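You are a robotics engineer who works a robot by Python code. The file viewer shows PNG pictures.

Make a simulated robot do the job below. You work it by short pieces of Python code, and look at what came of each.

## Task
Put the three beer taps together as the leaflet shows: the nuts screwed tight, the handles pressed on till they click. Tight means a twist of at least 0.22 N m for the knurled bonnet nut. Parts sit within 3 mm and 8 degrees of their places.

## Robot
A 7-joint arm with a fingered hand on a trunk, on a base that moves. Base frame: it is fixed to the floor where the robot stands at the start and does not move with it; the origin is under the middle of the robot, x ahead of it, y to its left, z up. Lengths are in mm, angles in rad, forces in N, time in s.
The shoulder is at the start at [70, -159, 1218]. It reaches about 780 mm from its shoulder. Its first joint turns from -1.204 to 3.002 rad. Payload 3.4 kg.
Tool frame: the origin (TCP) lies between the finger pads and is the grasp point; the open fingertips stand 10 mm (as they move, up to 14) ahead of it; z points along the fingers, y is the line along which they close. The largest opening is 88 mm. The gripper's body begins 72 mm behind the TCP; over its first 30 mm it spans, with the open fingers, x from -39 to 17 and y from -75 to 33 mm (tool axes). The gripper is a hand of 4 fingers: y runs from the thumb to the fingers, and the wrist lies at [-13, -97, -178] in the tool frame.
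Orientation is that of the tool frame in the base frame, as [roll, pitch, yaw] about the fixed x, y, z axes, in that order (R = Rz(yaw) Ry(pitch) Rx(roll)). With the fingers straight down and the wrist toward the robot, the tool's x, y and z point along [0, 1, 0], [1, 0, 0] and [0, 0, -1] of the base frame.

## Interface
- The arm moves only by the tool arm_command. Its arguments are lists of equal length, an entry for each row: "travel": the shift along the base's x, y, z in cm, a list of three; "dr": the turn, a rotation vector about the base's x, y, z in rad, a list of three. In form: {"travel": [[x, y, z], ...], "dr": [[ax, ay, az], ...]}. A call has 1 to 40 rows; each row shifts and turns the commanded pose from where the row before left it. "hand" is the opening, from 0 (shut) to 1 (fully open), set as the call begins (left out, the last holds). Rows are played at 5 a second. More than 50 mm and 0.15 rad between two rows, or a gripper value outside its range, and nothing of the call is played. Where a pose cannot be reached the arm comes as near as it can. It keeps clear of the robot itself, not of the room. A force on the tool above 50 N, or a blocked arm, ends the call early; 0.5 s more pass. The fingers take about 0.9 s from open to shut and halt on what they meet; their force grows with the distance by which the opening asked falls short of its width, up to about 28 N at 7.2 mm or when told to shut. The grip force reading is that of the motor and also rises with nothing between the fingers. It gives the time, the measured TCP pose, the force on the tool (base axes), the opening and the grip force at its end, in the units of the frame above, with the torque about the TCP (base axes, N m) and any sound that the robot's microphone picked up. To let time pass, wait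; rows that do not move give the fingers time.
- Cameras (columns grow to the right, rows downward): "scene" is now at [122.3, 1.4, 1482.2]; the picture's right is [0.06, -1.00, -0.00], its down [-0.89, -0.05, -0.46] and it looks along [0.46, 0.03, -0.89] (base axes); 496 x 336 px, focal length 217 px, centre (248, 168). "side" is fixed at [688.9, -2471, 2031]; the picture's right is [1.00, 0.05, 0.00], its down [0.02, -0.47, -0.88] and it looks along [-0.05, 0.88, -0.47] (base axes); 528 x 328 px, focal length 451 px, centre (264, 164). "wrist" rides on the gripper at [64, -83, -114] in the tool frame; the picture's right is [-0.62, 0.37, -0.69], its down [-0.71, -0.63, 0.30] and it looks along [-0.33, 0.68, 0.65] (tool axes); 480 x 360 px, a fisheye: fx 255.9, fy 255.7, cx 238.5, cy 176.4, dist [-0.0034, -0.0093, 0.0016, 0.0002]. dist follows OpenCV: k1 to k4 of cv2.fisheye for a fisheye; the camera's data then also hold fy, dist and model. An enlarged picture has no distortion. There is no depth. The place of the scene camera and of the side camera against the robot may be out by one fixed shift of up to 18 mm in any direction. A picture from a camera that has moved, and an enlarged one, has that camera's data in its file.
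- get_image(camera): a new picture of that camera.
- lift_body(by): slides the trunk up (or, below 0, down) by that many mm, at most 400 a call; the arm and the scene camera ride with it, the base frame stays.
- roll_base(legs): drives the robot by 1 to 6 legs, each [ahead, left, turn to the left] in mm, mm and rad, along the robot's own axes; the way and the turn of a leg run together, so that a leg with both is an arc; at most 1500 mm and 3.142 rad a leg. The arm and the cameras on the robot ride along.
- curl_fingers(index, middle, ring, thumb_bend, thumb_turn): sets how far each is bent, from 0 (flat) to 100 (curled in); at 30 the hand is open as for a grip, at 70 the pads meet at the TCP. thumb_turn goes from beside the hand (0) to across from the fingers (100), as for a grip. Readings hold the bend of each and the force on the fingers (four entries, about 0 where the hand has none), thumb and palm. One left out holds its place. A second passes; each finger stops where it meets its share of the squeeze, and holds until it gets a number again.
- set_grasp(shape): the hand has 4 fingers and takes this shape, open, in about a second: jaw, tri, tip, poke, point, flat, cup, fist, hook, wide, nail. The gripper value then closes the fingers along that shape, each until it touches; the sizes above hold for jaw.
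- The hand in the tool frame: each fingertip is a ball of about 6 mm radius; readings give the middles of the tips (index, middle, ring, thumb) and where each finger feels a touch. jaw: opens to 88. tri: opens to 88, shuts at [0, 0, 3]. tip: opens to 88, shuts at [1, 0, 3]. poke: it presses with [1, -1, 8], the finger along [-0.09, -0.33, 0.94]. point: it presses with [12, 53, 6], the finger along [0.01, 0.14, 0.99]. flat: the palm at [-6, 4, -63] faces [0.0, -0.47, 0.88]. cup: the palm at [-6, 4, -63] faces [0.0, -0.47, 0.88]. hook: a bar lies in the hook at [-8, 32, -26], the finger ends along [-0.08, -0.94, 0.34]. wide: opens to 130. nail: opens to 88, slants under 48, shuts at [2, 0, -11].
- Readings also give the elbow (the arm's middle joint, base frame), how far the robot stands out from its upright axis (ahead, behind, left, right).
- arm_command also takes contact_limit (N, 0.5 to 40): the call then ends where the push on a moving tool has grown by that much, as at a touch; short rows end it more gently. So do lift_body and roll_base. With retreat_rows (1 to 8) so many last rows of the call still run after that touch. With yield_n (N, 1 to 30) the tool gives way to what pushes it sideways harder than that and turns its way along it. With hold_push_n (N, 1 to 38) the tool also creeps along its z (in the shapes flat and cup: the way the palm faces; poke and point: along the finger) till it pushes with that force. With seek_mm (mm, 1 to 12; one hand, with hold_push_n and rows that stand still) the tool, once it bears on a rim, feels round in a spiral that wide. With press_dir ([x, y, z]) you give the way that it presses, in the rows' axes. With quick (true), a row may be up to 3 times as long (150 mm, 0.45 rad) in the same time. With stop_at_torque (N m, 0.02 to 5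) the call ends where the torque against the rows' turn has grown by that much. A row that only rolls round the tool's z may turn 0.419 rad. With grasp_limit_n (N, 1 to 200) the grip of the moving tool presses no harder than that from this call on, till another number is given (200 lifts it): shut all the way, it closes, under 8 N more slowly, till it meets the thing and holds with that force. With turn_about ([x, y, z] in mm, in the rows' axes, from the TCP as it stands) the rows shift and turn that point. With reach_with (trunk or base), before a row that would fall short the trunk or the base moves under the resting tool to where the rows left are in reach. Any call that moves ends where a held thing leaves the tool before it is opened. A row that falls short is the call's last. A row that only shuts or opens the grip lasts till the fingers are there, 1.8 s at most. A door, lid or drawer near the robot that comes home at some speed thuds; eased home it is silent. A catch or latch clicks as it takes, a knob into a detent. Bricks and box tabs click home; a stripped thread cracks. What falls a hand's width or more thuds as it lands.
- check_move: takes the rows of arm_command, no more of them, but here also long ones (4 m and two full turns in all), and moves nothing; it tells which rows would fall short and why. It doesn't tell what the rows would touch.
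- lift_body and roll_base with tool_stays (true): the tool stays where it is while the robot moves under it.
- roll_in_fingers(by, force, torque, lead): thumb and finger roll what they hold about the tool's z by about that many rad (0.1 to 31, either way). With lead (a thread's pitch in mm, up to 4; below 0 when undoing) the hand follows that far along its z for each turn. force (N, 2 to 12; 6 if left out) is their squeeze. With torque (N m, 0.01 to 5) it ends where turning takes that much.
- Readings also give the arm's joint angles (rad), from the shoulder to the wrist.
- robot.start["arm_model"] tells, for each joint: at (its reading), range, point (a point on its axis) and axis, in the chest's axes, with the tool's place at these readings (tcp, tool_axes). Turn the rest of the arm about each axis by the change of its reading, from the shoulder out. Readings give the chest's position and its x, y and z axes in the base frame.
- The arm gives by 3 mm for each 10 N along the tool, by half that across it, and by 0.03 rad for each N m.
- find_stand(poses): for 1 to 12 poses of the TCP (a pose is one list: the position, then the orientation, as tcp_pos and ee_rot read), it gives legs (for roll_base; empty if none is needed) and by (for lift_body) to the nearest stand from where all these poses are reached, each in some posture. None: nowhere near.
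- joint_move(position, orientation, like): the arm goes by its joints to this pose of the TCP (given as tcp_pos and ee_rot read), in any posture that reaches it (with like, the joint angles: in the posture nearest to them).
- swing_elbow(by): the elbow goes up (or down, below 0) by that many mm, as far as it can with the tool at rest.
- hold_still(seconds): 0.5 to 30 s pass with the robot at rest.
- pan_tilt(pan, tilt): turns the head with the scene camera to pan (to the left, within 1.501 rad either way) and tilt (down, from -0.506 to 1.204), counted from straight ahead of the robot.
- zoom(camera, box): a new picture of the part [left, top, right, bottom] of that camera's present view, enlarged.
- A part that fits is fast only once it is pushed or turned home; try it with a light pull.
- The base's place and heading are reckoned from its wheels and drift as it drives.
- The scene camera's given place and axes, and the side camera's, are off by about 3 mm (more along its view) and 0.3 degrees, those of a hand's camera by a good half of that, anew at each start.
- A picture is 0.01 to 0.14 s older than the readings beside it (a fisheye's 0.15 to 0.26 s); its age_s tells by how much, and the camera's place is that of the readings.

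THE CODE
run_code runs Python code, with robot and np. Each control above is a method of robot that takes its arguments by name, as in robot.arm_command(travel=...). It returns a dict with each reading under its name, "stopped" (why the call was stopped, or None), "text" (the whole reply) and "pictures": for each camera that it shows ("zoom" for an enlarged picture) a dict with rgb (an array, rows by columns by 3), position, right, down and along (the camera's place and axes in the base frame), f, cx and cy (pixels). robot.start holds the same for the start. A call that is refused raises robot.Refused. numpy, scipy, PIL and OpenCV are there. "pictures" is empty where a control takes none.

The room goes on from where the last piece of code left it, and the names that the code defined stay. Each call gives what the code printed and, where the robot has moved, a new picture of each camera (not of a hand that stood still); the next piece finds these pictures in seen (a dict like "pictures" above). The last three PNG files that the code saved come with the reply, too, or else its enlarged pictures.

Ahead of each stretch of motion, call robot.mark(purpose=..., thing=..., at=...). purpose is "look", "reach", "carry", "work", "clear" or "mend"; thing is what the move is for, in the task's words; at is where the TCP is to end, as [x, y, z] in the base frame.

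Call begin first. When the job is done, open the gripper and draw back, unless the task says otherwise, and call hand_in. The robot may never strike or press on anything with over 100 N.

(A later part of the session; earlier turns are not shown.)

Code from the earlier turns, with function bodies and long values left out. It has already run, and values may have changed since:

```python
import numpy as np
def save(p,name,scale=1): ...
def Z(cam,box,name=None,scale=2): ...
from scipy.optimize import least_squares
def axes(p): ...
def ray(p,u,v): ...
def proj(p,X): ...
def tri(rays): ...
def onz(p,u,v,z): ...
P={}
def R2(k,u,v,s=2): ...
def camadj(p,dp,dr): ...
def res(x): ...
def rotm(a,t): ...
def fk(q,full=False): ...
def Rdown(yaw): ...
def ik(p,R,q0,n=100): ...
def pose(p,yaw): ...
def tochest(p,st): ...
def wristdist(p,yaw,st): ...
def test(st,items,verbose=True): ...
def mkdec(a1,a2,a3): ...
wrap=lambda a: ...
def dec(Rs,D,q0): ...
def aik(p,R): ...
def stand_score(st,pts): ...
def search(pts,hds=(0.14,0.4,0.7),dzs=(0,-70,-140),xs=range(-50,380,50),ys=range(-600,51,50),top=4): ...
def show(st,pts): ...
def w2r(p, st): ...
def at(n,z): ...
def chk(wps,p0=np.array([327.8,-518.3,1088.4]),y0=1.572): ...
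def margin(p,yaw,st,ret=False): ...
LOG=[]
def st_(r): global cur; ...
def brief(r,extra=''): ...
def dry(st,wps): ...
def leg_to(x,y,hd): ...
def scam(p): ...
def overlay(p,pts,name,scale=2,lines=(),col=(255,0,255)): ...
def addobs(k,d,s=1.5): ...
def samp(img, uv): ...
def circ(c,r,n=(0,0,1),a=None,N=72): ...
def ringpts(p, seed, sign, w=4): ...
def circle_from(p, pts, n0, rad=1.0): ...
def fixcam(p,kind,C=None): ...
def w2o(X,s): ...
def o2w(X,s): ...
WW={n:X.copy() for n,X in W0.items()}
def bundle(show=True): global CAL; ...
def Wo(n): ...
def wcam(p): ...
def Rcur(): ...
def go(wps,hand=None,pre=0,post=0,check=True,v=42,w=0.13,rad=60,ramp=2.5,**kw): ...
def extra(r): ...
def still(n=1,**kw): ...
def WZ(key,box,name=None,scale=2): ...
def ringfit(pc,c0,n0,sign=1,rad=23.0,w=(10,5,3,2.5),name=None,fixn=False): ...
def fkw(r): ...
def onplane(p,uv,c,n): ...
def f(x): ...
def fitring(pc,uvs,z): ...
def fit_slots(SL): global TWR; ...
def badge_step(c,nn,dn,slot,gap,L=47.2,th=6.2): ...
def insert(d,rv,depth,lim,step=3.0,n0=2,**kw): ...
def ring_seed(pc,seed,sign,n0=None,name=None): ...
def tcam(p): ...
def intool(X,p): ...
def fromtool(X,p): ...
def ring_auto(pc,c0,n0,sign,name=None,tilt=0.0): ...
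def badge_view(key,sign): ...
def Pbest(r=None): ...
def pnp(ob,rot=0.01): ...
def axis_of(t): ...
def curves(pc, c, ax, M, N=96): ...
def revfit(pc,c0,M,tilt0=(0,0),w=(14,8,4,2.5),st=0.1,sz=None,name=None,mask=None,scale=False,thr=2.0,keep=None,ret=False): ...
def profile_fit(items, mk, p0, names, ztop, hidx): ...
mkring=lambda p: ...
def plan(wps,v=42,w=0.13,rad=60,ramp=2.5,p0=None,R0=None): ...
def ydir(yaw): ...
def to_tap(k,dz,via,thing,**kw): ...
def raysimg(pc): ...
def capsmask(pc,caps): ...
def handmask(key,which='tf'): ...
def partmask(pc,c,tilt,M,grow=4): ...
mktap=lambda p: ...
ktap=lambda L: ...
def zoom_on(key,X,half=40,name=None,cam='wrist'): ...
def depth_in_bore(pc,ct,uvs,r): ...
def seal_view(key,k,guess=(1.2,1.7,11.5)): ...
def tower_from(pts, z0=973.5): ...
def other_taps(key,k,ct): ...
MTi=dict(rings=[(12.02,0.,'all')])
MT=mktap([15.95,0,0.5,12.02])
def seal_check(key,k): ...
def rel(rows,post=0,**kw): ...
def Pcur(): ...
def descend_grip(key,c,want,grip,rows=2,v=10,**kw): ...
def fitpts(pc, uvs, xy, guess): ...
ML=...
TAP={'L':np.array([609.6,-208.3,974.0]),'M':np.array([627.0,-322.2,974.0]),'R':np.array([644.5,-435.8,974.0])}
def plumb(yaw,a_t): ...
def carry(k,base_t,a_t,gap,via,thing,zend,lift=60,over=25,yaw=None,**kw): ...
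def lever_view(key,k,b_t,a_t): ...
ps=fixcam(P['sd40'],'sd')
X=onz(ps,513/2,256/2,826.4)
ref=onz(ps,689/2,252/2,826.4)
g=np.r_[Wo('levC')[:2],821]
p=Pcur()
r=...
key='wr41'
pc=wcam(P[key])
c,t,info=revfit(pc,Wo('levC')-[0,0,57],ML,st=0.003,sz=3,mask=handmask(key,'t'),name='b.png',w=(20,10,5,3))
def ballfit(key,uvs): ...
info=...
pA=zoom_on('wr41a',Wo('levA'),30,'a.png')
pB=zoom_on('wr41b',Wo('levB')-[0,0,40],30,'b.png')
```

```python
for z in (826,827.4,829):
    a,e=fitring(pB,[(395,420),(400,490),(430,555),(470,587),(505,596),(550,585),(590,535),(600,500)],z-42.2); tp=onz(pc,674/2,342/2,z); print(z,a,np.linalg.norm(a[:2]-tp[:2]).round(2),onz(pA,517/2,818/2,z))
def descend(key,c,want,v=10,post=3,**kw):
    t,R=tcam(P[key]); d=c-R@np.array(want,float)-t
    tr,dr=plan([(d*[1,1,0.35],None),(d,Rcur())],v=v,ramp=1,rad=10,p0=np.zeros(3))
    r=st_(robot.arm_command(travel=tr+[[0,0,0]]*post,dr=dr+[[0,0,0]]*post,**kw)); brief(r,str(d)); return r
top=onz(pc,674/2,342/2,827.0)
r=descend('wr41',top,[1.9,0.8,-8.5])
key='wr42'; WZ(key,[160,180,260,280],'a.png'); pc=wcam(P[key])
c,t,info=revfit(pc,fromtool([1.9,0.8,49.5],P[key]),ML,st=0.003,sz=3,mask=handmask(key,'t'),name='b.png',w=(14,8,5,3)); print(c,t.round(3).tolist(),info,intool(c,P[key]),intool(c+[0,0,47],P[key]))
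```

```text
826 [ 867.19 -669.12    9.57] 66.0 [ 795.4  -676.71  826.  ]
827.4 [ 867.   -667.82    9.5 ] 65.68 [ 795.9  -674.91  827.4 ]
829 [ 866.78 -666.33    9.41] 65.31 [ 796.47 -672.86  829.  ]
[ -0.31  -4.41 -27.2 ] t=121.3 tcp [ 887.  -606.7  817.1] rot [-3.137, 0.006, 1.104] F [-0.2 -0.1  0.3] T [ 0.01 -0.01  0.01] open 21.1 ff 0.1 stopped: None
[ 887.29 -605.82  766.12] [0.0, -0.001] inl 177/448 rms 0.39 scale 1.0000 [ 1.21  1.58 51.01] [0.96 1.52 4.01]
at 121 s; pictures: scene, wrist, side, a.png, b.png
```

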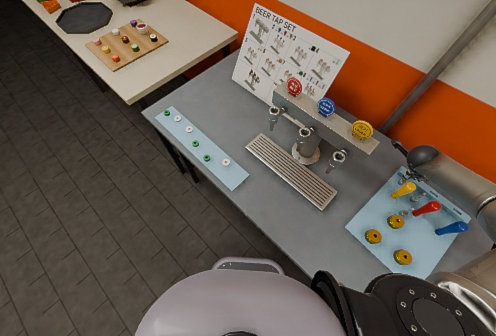

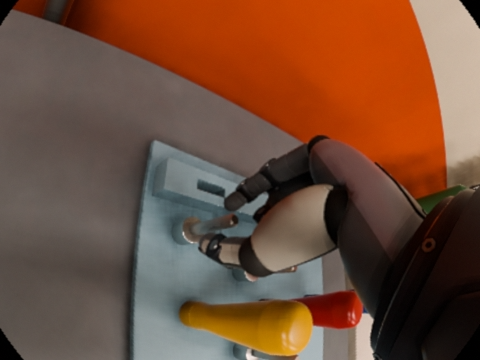

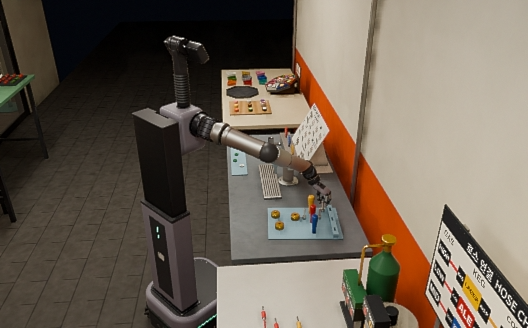

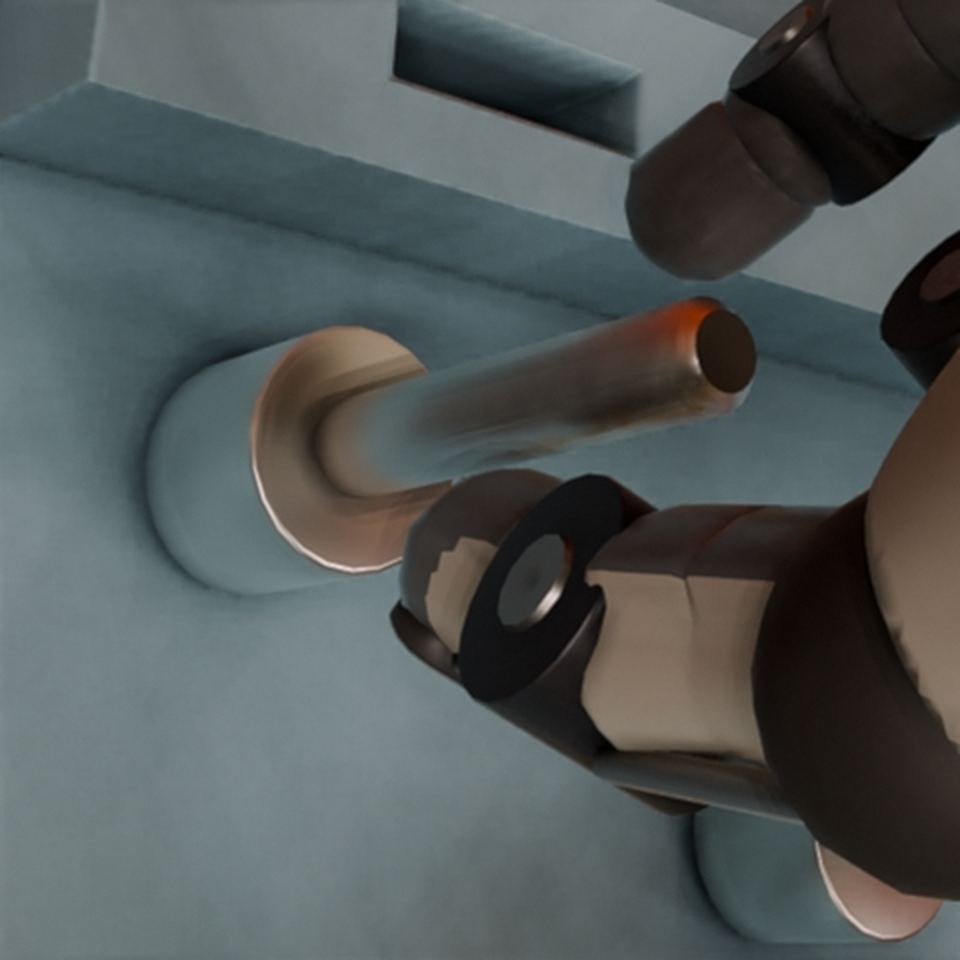

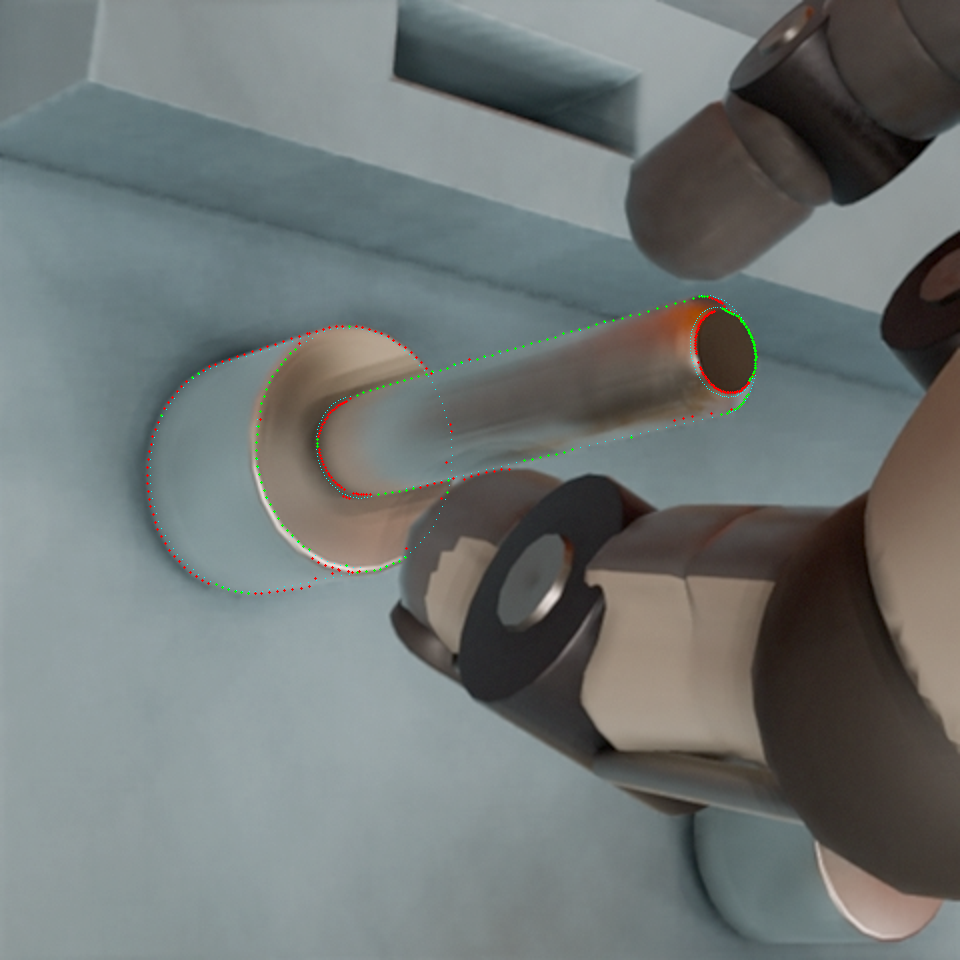

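```python
ML=dict(hulls=[[(9,0.),(9.5,.5),(9.5,15.5),(9.1,16.)],[(4,16.),(4,56.8),(2.8,58.)]],rings=[(9.3,15.8,'near'),(2.8,58.,'all')])
kl=lambda L:~((np.abs(L[:,2]-16)<0.05)&(np.hypot(L[:,0],L[:,1])<5))
R=tcam(P[key])[1]; d=R@[-0.9,0.7,1.0]
r=rel([d])
r=still(3,hand=0,grasp_limit_n=5); print(r['finger forces'],r['fingertips'])
def lever_fit(key,b_t,a_t=(0,0,-1),box=[150,175,260,285],name='a.png',st=0.1):
    WZ(key,box); pc=wcam(P[key]); a=tcam(P[key])[1]@np.array(a_t,float)
    c,t,info=revfit(pc,fromtool(b_t,P[key]),ML,tilt0=(-a[1],a[0]),st=st,sz=2,mask=handmask(key,'t'),keep=kl,name=name,w=(14,8,5,3))
    a_t=tcam(P[key])[1].T@axis_of(t); b_t=intool(c,P[key]); print('lever',c,t.round(3).tolist(),info,'base',b_t,'axis',a_t.round(3).tolist(),'at pinch',b_t+a_t*(b_t[2]-3))
    return pc,c,t,b_t,a_t
pc,c,t,b_t,a_t=lever_fit('wr43',[1.9,0.8,50])
```

```text
t=121.9 tcp [ 886.4 -608.1  816.3] rot [-3.137, 0.006, 1.104] F [-0.3  0.  -0.3] T [0.02 0.   0.03] open 21.1 ff 0.1 stopped: None
   >> joints allow a turn about the tool's z of: [0.873, -0.873]
 t=123.7 tcp [ 886.3 -608.1  816.3] rot [-3.137, 0.006, 1.104] F [-0.1  0.5 -0.4] T [-0.02 -0.01  0.  ] open 2.1 ff 5.0 stopped: None
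   >> mean force: [-0.09, -0.08, 0.29]
   >> touch: [[2.0, 2.9, 2.5], -, -, [2.0, -3.9, 2.1]]
   >> joints allow a turn about the tool's z of: [0.873, -0.873]
[5.0, 0.0, 0.1, 0.0, 5.0, 0.0] [[0.4, 7.0, 3.0], [-7.2, -3.6, -46.6], [-21.2, -5.9, -51.7], [0.1, -9.5, 3.2]]
lever [ 887.37 -605.47  767.45] [0.022, 0.044] inl 191/443 rms 0.35 scale 1.0000 base [ 3.03  0.1  48.86] axis [-0.004, 0.045, -0.999] at pinch [2.86 2.16 3.05]
at 124 s; pictures: scene, wrist, side, a.png
```

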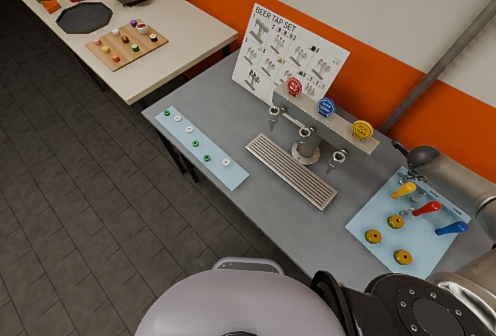

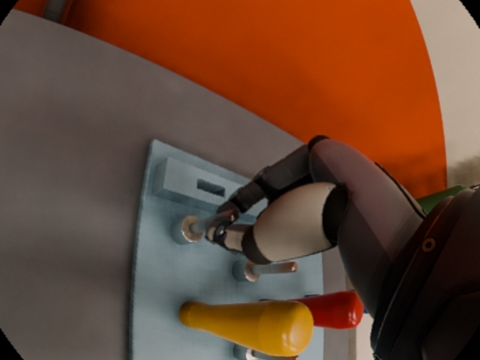

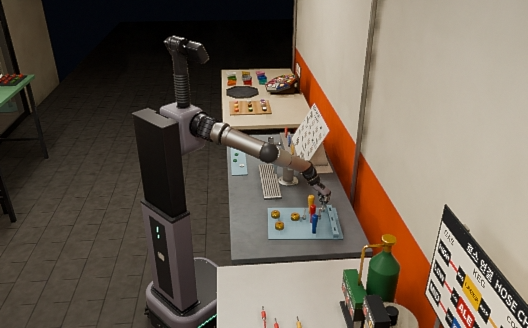

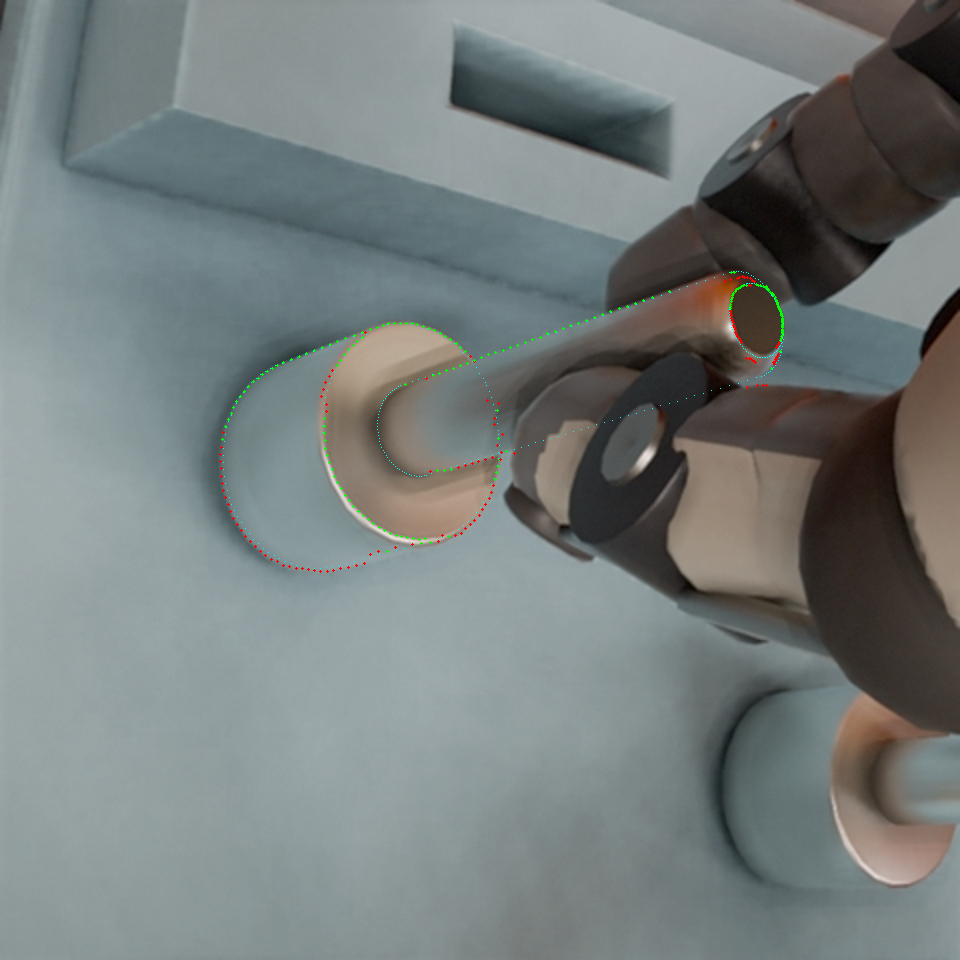

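```python
robot.mark(purpose='carry',thing='lever',at=(TAP['L']+[0,0,32]).round().tolist())
r=rel([[0,0,2],[0,0,2]],post=3); print(r['finger forces'],r['fingertips'])
pc,c,t,b_t,a_t=lever_fit('wr44',b_t,a_t)
r=st_(robot.hold_still(seconds=1.0)); brief(r); extra(r); print(r['finger forces'],r['fingertips'])
pc,c,t,b_t,a_t=lever_fit('wr45',b_t,a_t,name='b.png')
```

```text
t=124.8 tcp [ 888.  -608.5  820.8] rot [-3.137, 0.006, 1.104] F [ 0.5 -0.1  0.3] T [-0.04  0.   -0.02] open 2.5 ff 3.0 stopped: None
   >> mean force: [-0.08, -0.44, -0.79]
   >> touch: [[2.2, 3.7, 4.3], -, -, [2.4, -3.3, 3.4]]
   >> joints allow a turn about the tool's z of: [1.047, -0.873]
[3.0, 0.1, 0.0, 0.1, 2.9, 0.0] [[0.8, 7.9, 3.5], [-7.2, -3.5, -45.2], [-20.9, -5.7, -52.0], [-0.4, -8.9, 1.9]]
lever [ 885.45 -604.9   770.95] [0.032, 0.084] inl 230/449 rms 0.31 scale 1.0000 base [ 2.86 -1.45 49.23] axis [0.004, 0.087, -0.996] at pinch [3.03 2.55 3.17]
 t=125.8 tcp [ 888.  -608.5  820.8] rot [-3.137, 0.006, 1.104] F [-0.1  0.2 -1.6] T [-0.03  0.    0.  ] open 2.5 ff 3.8 stopped: None
   >> mean force: [0.11, 0.2, -0.62]
   >> touch: [[1.9, 3.9, 4.5], -, -, [1.7, -3.9, 2.9]]
[2.9, 0.0, 0.1, 0.0, 2.9, 0.0] [[0.8, 7.9, 3.5], [-7.2, -3.5, -45.2], [-20.9, -5.7, -52.0], [-0.4, -8.9, 1.9]]
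lever [ 885.4  -604.51  771.14] [0.035, 0.083] inl 229/449 rms 0.30 scale 1.0000 base [ 3.16 -1.68 48.94] axis [0.001, 0.087, -0.996] at pinch [3.19 2.32 3.17]
at 126 s; pictures: scene, wrist, side, a.png, b.png
```

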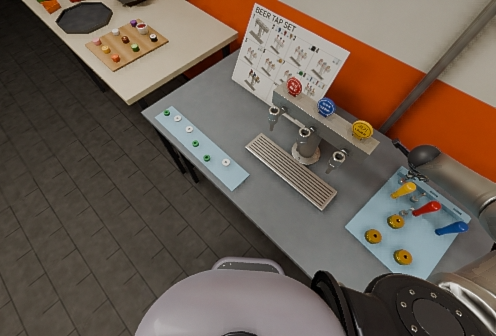

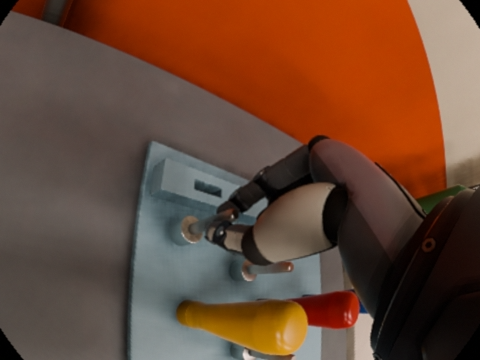

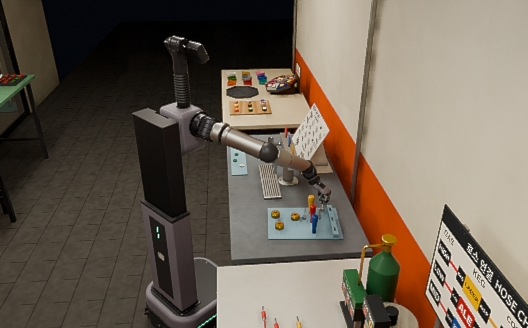

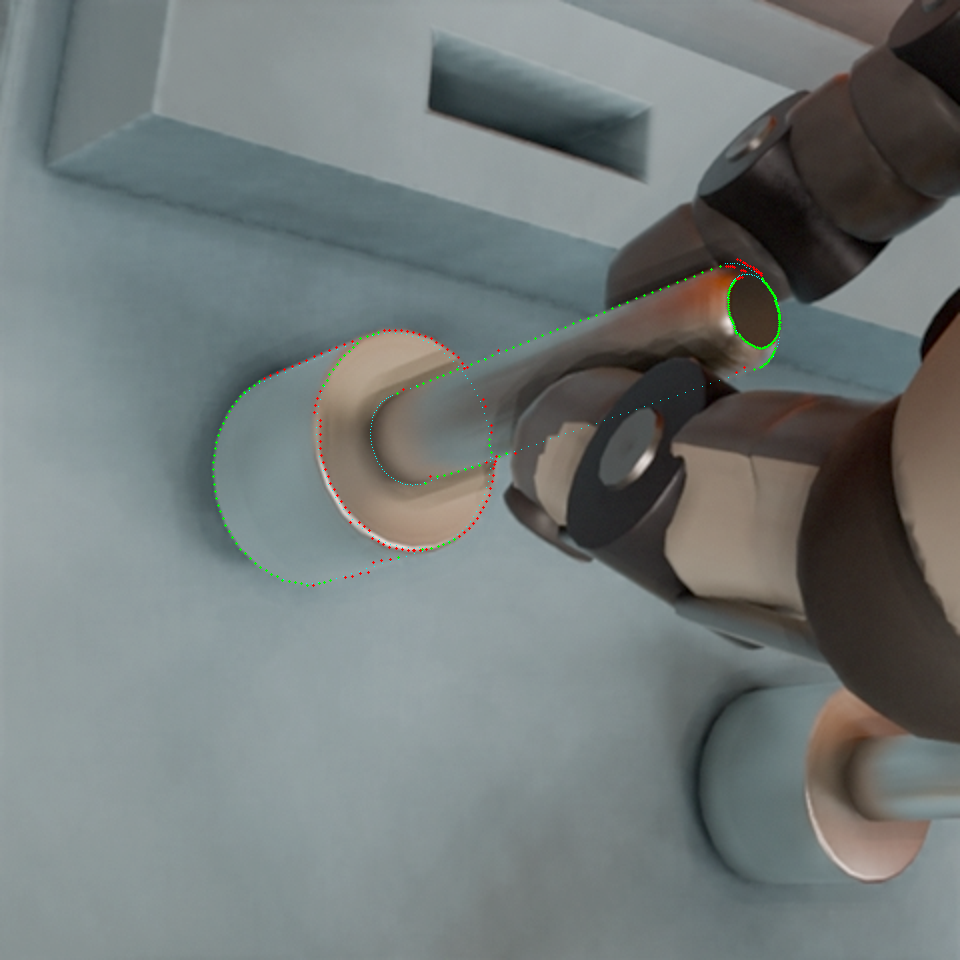

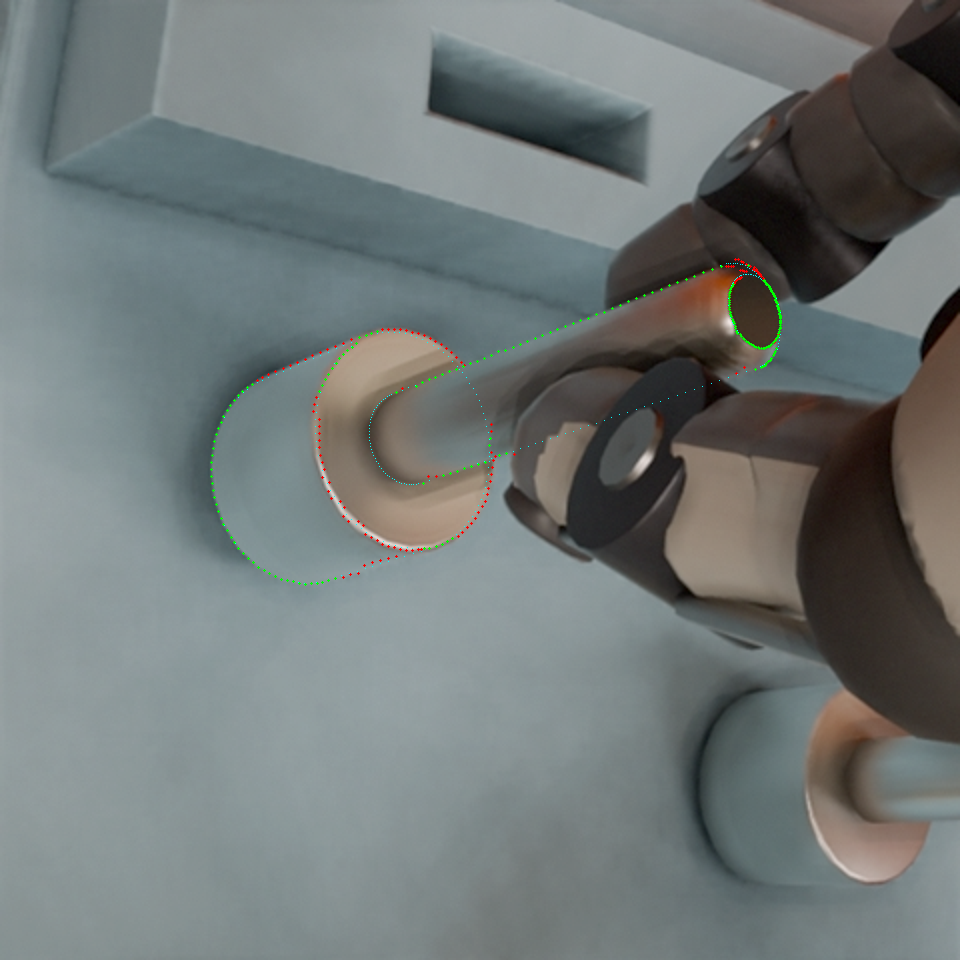

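```python
robot.mark(purpose='mend',thing='lever',at=(Pcur()-[0,0,4]).round().tolist())
r=rel([[0,0,-2],[0,0,-2]])
r=still(1,hand=0.2)
pc,c,t,b_t,a_t=lever_fit('wr46',b_t,st=0.003)
```

```text
t=126.5 tcp [ 886.4 -608.7  817.1] rot [-3.139, 0.006, 1.104] F [ 0.  -0.2  0.3] T [ 0.02 -0.03 -0.01] open 2.7 ff 2.6 stopped: None
   >> touch: [[2.3, 3.8, 3.6], -, -, [2.0, -4.5, 2.6]]
   >> joints allow a turn about the tool's z of: [1.047, -0.873]
 t=128.2 tcp [ 885.  -608.4  816.5] rot [-3.137, 0.006, 1.104] F [-0.4  0.2  0.3] T [-0.02  0.02 -0.01] open 14.6 ff 0.1 stopped: None
   >> mean force: [-0.18, 0.01, 0.38]
   >> joints allow a turn about the tool's z of: [1.047, -0.873]
lever [ 885.42 -603.57  768.09] [0.002, 0.005] inl 209/438 rms 0.36 scale 1.0000 base [ 2.97 -1.27 48.65] axis [-0.005, -0.001, -1.0] at pinch [ 2.75 -1.3   3.  ]
at 128 s; pictures: scene, wrist, side, a.png
```

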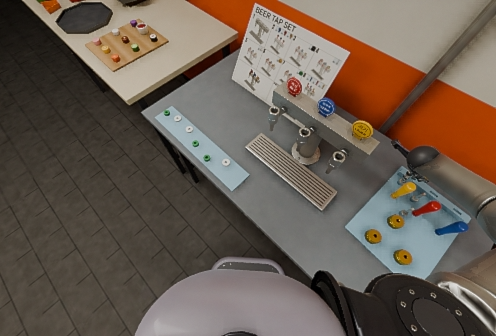

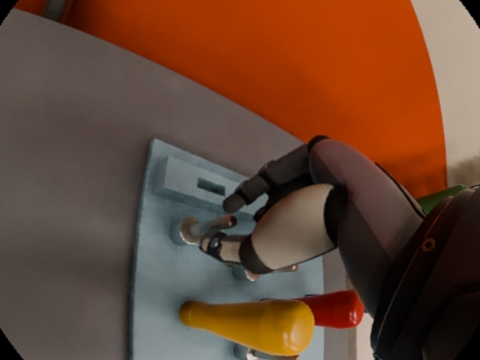

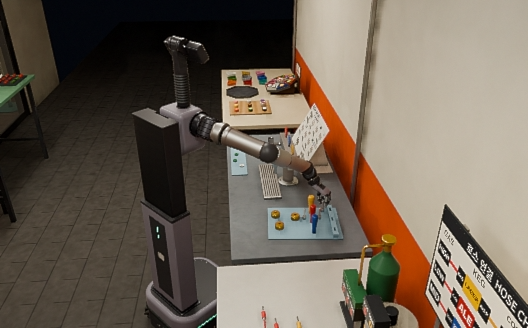

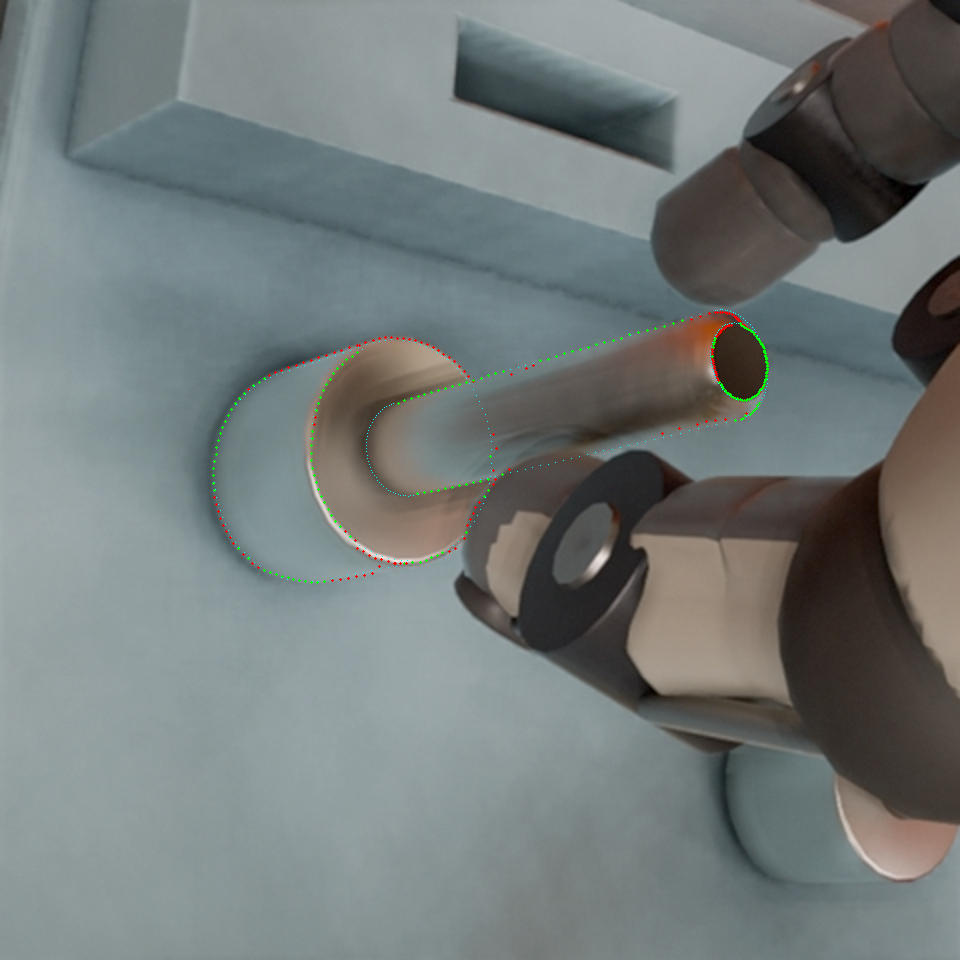

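```python
R=tcam(P['wr46'])[1]; r=rel([R@[2.1,-2.5,0]])
r=still(3,hand=0,grasp_limit_n=5); print(r['finger forces'],r['fingertips'])
pc,c,t,b_t,a_t=lever_fit('wr47',[0.6,1.2,49])
```

```text
t=129.0 tcp [ 885.1 -605.6  816.5] rot [-3.137, 0.006, 1.104] F [ 0.   0.2 -1. ] T [ 0.02  0.   -0.03] open 14.6 ff 0.1 stopped: None
   >> joints allow a turn about the tool's z of: [1.047, -0.873]
 t=130.5 tcp [ 885.  -605.6  816.6] rot [-3.137, 0.006, 1.104] F [-0.2 -1.4  0.5] T [-0.02  0.01 -0.04] open 2.4 ff 2.9 stopped: None
   >> mean force: [-0.05, 0.09, -0.19]
   >> touch: [[-0.4, 3.0, 3.7], -, -, [-0.9, -5.6, 2.4]]
   >> joints allow a turn about the tool's z of: [1.047, -0.873]
[3.3, 0.0, 0.0, 0.1, 3.6, 0.0] [[0.7, 7.0, 4.8], [-6.6, -2.8, -45.2], [-20.8, -6.1, -50.2], [0.2, -8.6, 2.7]]
lever [ 884.98 -604.15  767.22] [0.032, 0.033] inl 236/445 rms 0.34 scale 1.0000 base [ 0.49  0.46 49.46] axis [-0.019, 0.04, -0.999] at pinch [-0.4   2.31  3.05]
at 131 s; pictures: scene, wrist, side, a.png
```

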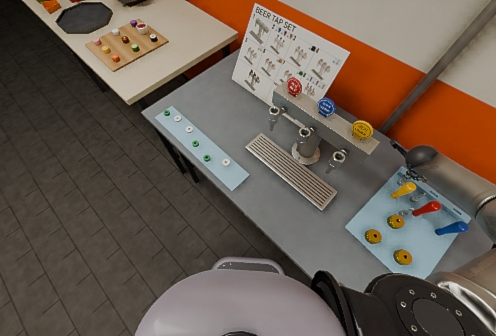

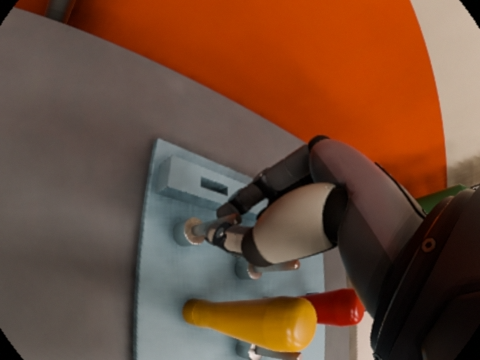

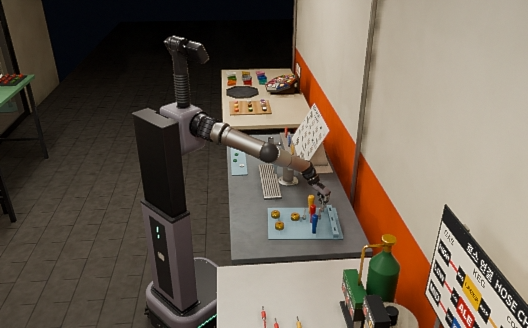

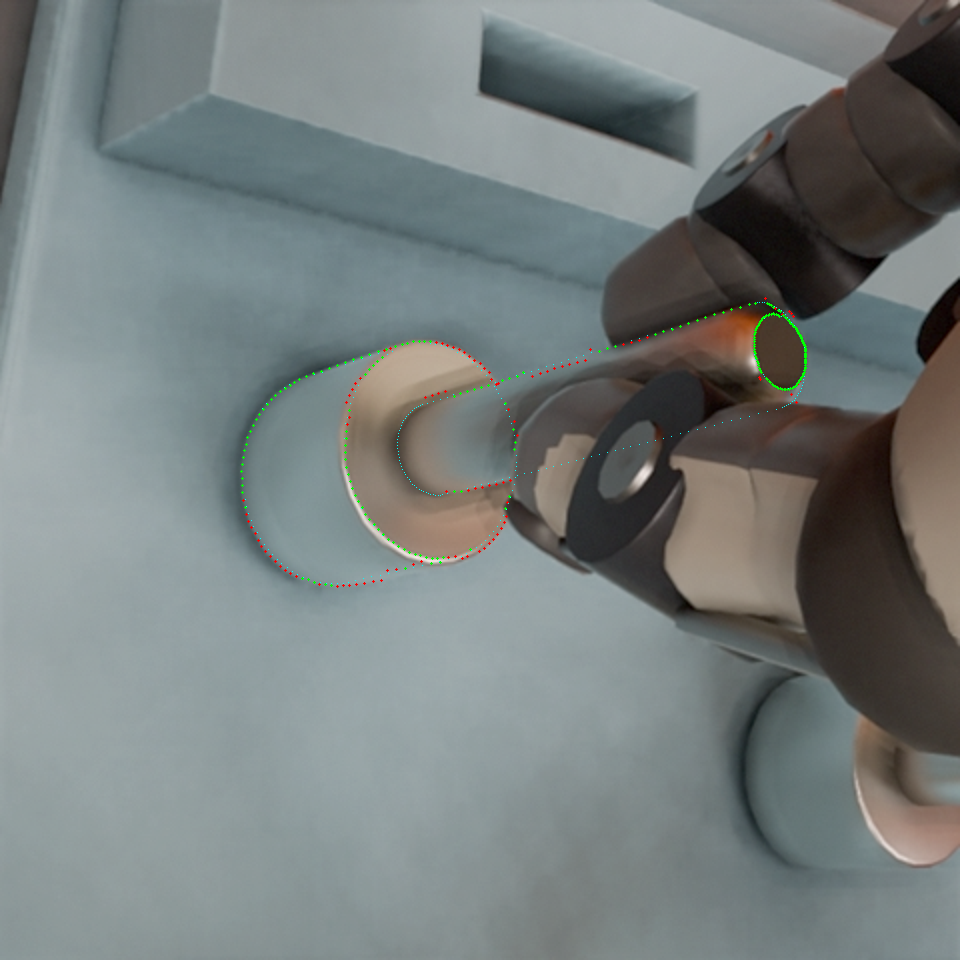

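```python
r=still(2); print(r['finger forces'])
a_t=np.array([-0.02,0.08,-1]); a_t/=np.linalg.norm(a_t); b_t=np.array([0.5,-1.4,49.4])
r=carry('L',b_t,a_t,9,[((800,-545,1045),1.3),((665,-445,1062),1.6)],'lever',-18,lift=110,v=30,ramp=3.5)
print(r['finger forces'],r['fingertips'])
def lever_view(key,k,b_t,a_t):
    pc,c,t,b_t,a_t=lever_fit(key,b_t,a_t,box=[125,175,255,305])
    msk=handmask(key)|partmask(pc,c,t,ML)
    ct,t2,info=revfit(pc,TAP[k],MT,st=0.004,sz=4,mask=msk,keep=ktap,name='b.png',w=(16,10,5,3)); print('tap',ct,info,ct-c)
    T_=other_taps(key,k,ct); print(T_[k],T_[k]-c)
    return pc,c,t,T_[k],b_t,a_t
pc,c,t,ct,b_t,a_t=lever_view('wr48','L',b_t,a_t)
```

```text
t=131.0 tcp [ 885.  -605.7  816.6] rot [-3.137, 0.006, 1.104] F [ 0.5 -0.5  0. ] T [ 0.04 -0.02  0.03] open 2.7 ff 2.8 stopped: None
   >> mean force: [-0.08, 0.45, 0.25]
   >> touch: [[0.0, 2.3, 3.5], -, -, [-0.9, -5.4, 3.1]]
   >> joints allow a turn about the tool's z of: [1.047, -0.873]
[3.3, 0.1, 0.1, 0.1, 3.6, 0.0]
rows 30 t=137.1 tcp [ 607.3 -207.9 1032.6] rot [3.06, 0.015, 2.097] F [ 0.  -0.2 -0.6] T [-0.03  0.    0.01] open 3.4 ff 2.9 stopped: None
   >> mean force: [0.33, -0.2, -0.45]
   >> touch: [[0.5, 4.6, 2.6], -, -, [-1.1, -3.6, 3.0]]
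   >> joints allow a turn about the tool's z of: [1.745, -1.047]
[3.2, 0.0, 0.1, 0.0, 3.0, 0.0] [[0.7, 7.0, 4.8], [-6.9, -1.7, -45.4], [-21.5, -5.6, -50.2], [0.2, -8.6, 2.7]]
lever [ 612.71 -205.83  983.52] [0.022, -0.016] inl 205/424 rms 0.27 scale 1.0000 base [ 0.67  0.24 50.04] axis [-0.026, 0.057, -0.998] at pinch [-0.56  2.93  3.09]
tap [ 610.92 -207.7   975.27] inl 87/214 rms 0.36 scale 1.0000 [-1.79 -1.87 -8.25]
tower [ 629.13 -321.58  973.5 ] [ -0.   0. 148.] res 0.0
[ 612.18 -207.84  973.5 ] [ -0.54  -2.   -10.02]
at 137 s; pictures: scene, wrist, side, a.png, b.png
```

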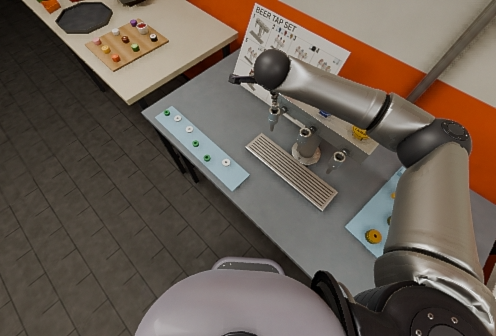

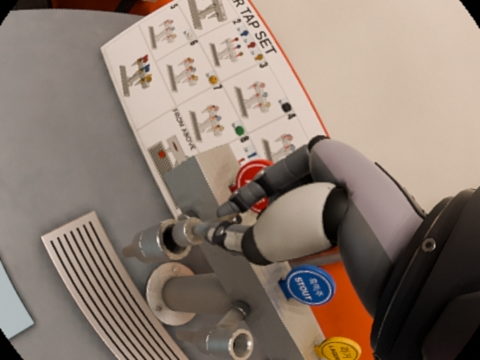

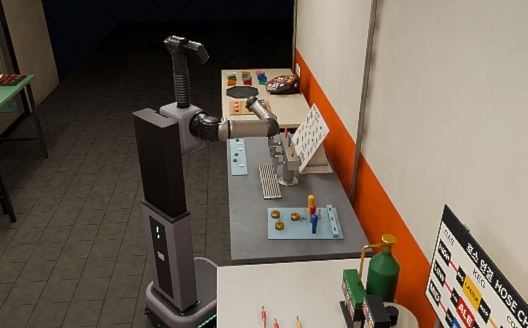

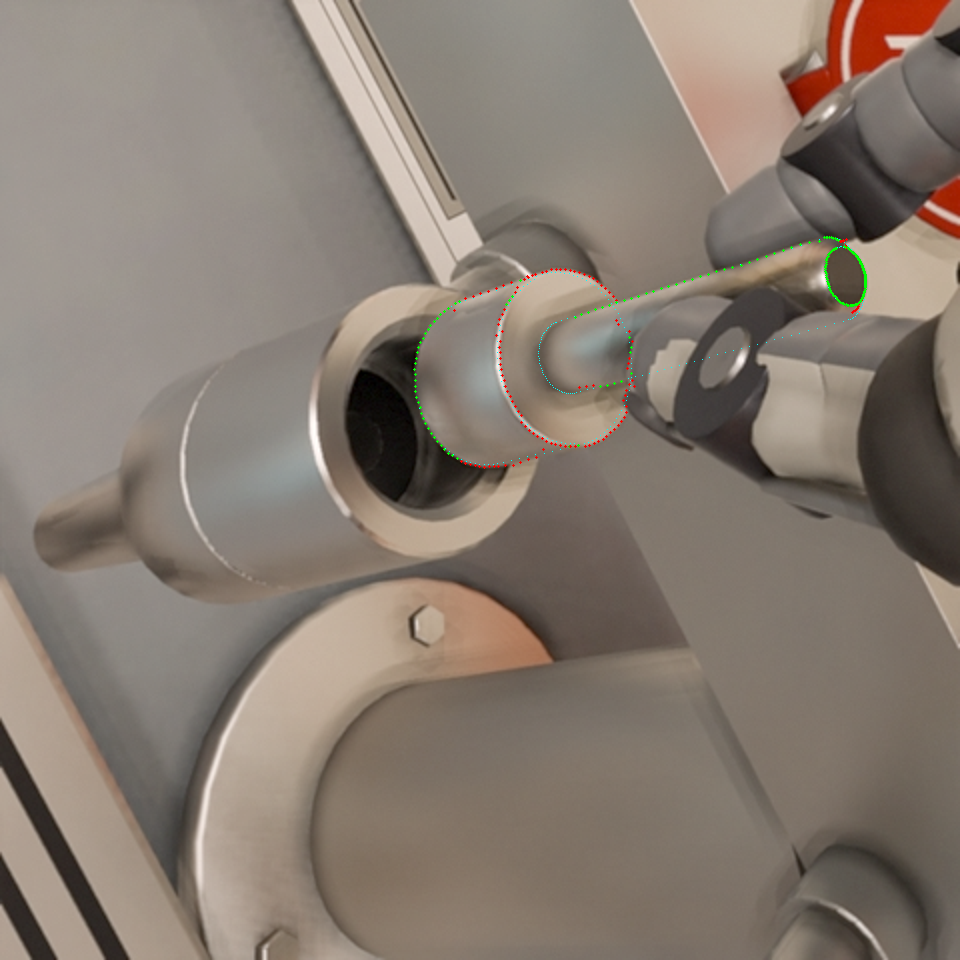

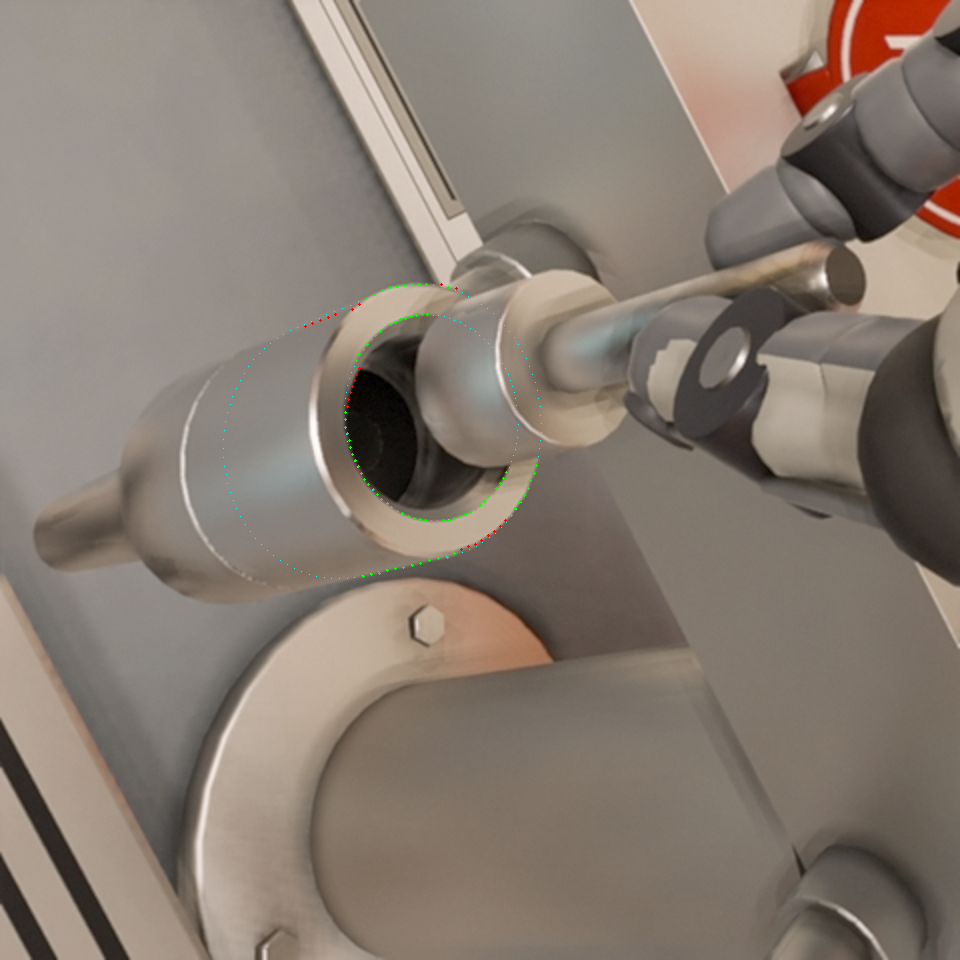

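```python
r=insert([-1.4,-1.8,-5],[0,0,0],23,2.0,step=3.0)
key='wr49'; WZ(key,[150,175,260,285],'a.png'); pc=wcam(P[key])
def stem_top(pc,X,name=None):
    c,_,info=revfit(pc,X,dict(hulls=[[(4,-14.),(4,-1.2),(2.8,0.)]],rings=[(2.8,0.,'all')]),st=0.01,sz=1.5,keep=lambda L:L[:,2]>-13.9,name=name,w=(12,6,3)); return c,info
ct2,_,info=revfit(pc,ct,MTi,st=0.003,sz=3,mask=handmask(key),w=(16,8,4,3),name='b.png'); print(ct2,info,intool(ct2,P[key]))
```

```text
t=140.1 tcp [ 606.5 -211.9 1006.3] rot [3.063, 0.014, 2.096] F [-0.3 -0.1 -0.9] T [ 0.   -0.02 -0.03] open 2.8 ff 3.0 stopped: stopped in row 10: the force on the tool changed by as much as was asked; the commanded pose now lies on the row's line, as far along as the tool got
   >> touch: [[-0.4, 4.5, 4.8], -, -, [-1.5, -4.1, 3.3]]
   >> joints allow a turn about the tool's z of: [1.92, -1.047]
   >> stopped in row 10: the force on the tool changed by as much as was asked; the commanded pose now lies on the row's line, as far along as the tool got
sank past the lead-in 21.3
[ 610.57 -209.08  975.05] inl 66/96 rms 0.15 scale 1.0000 [ 1.21  2.3  31.62]
at 140 s; pictures: scene, wrist, side, a.png, b.png
```

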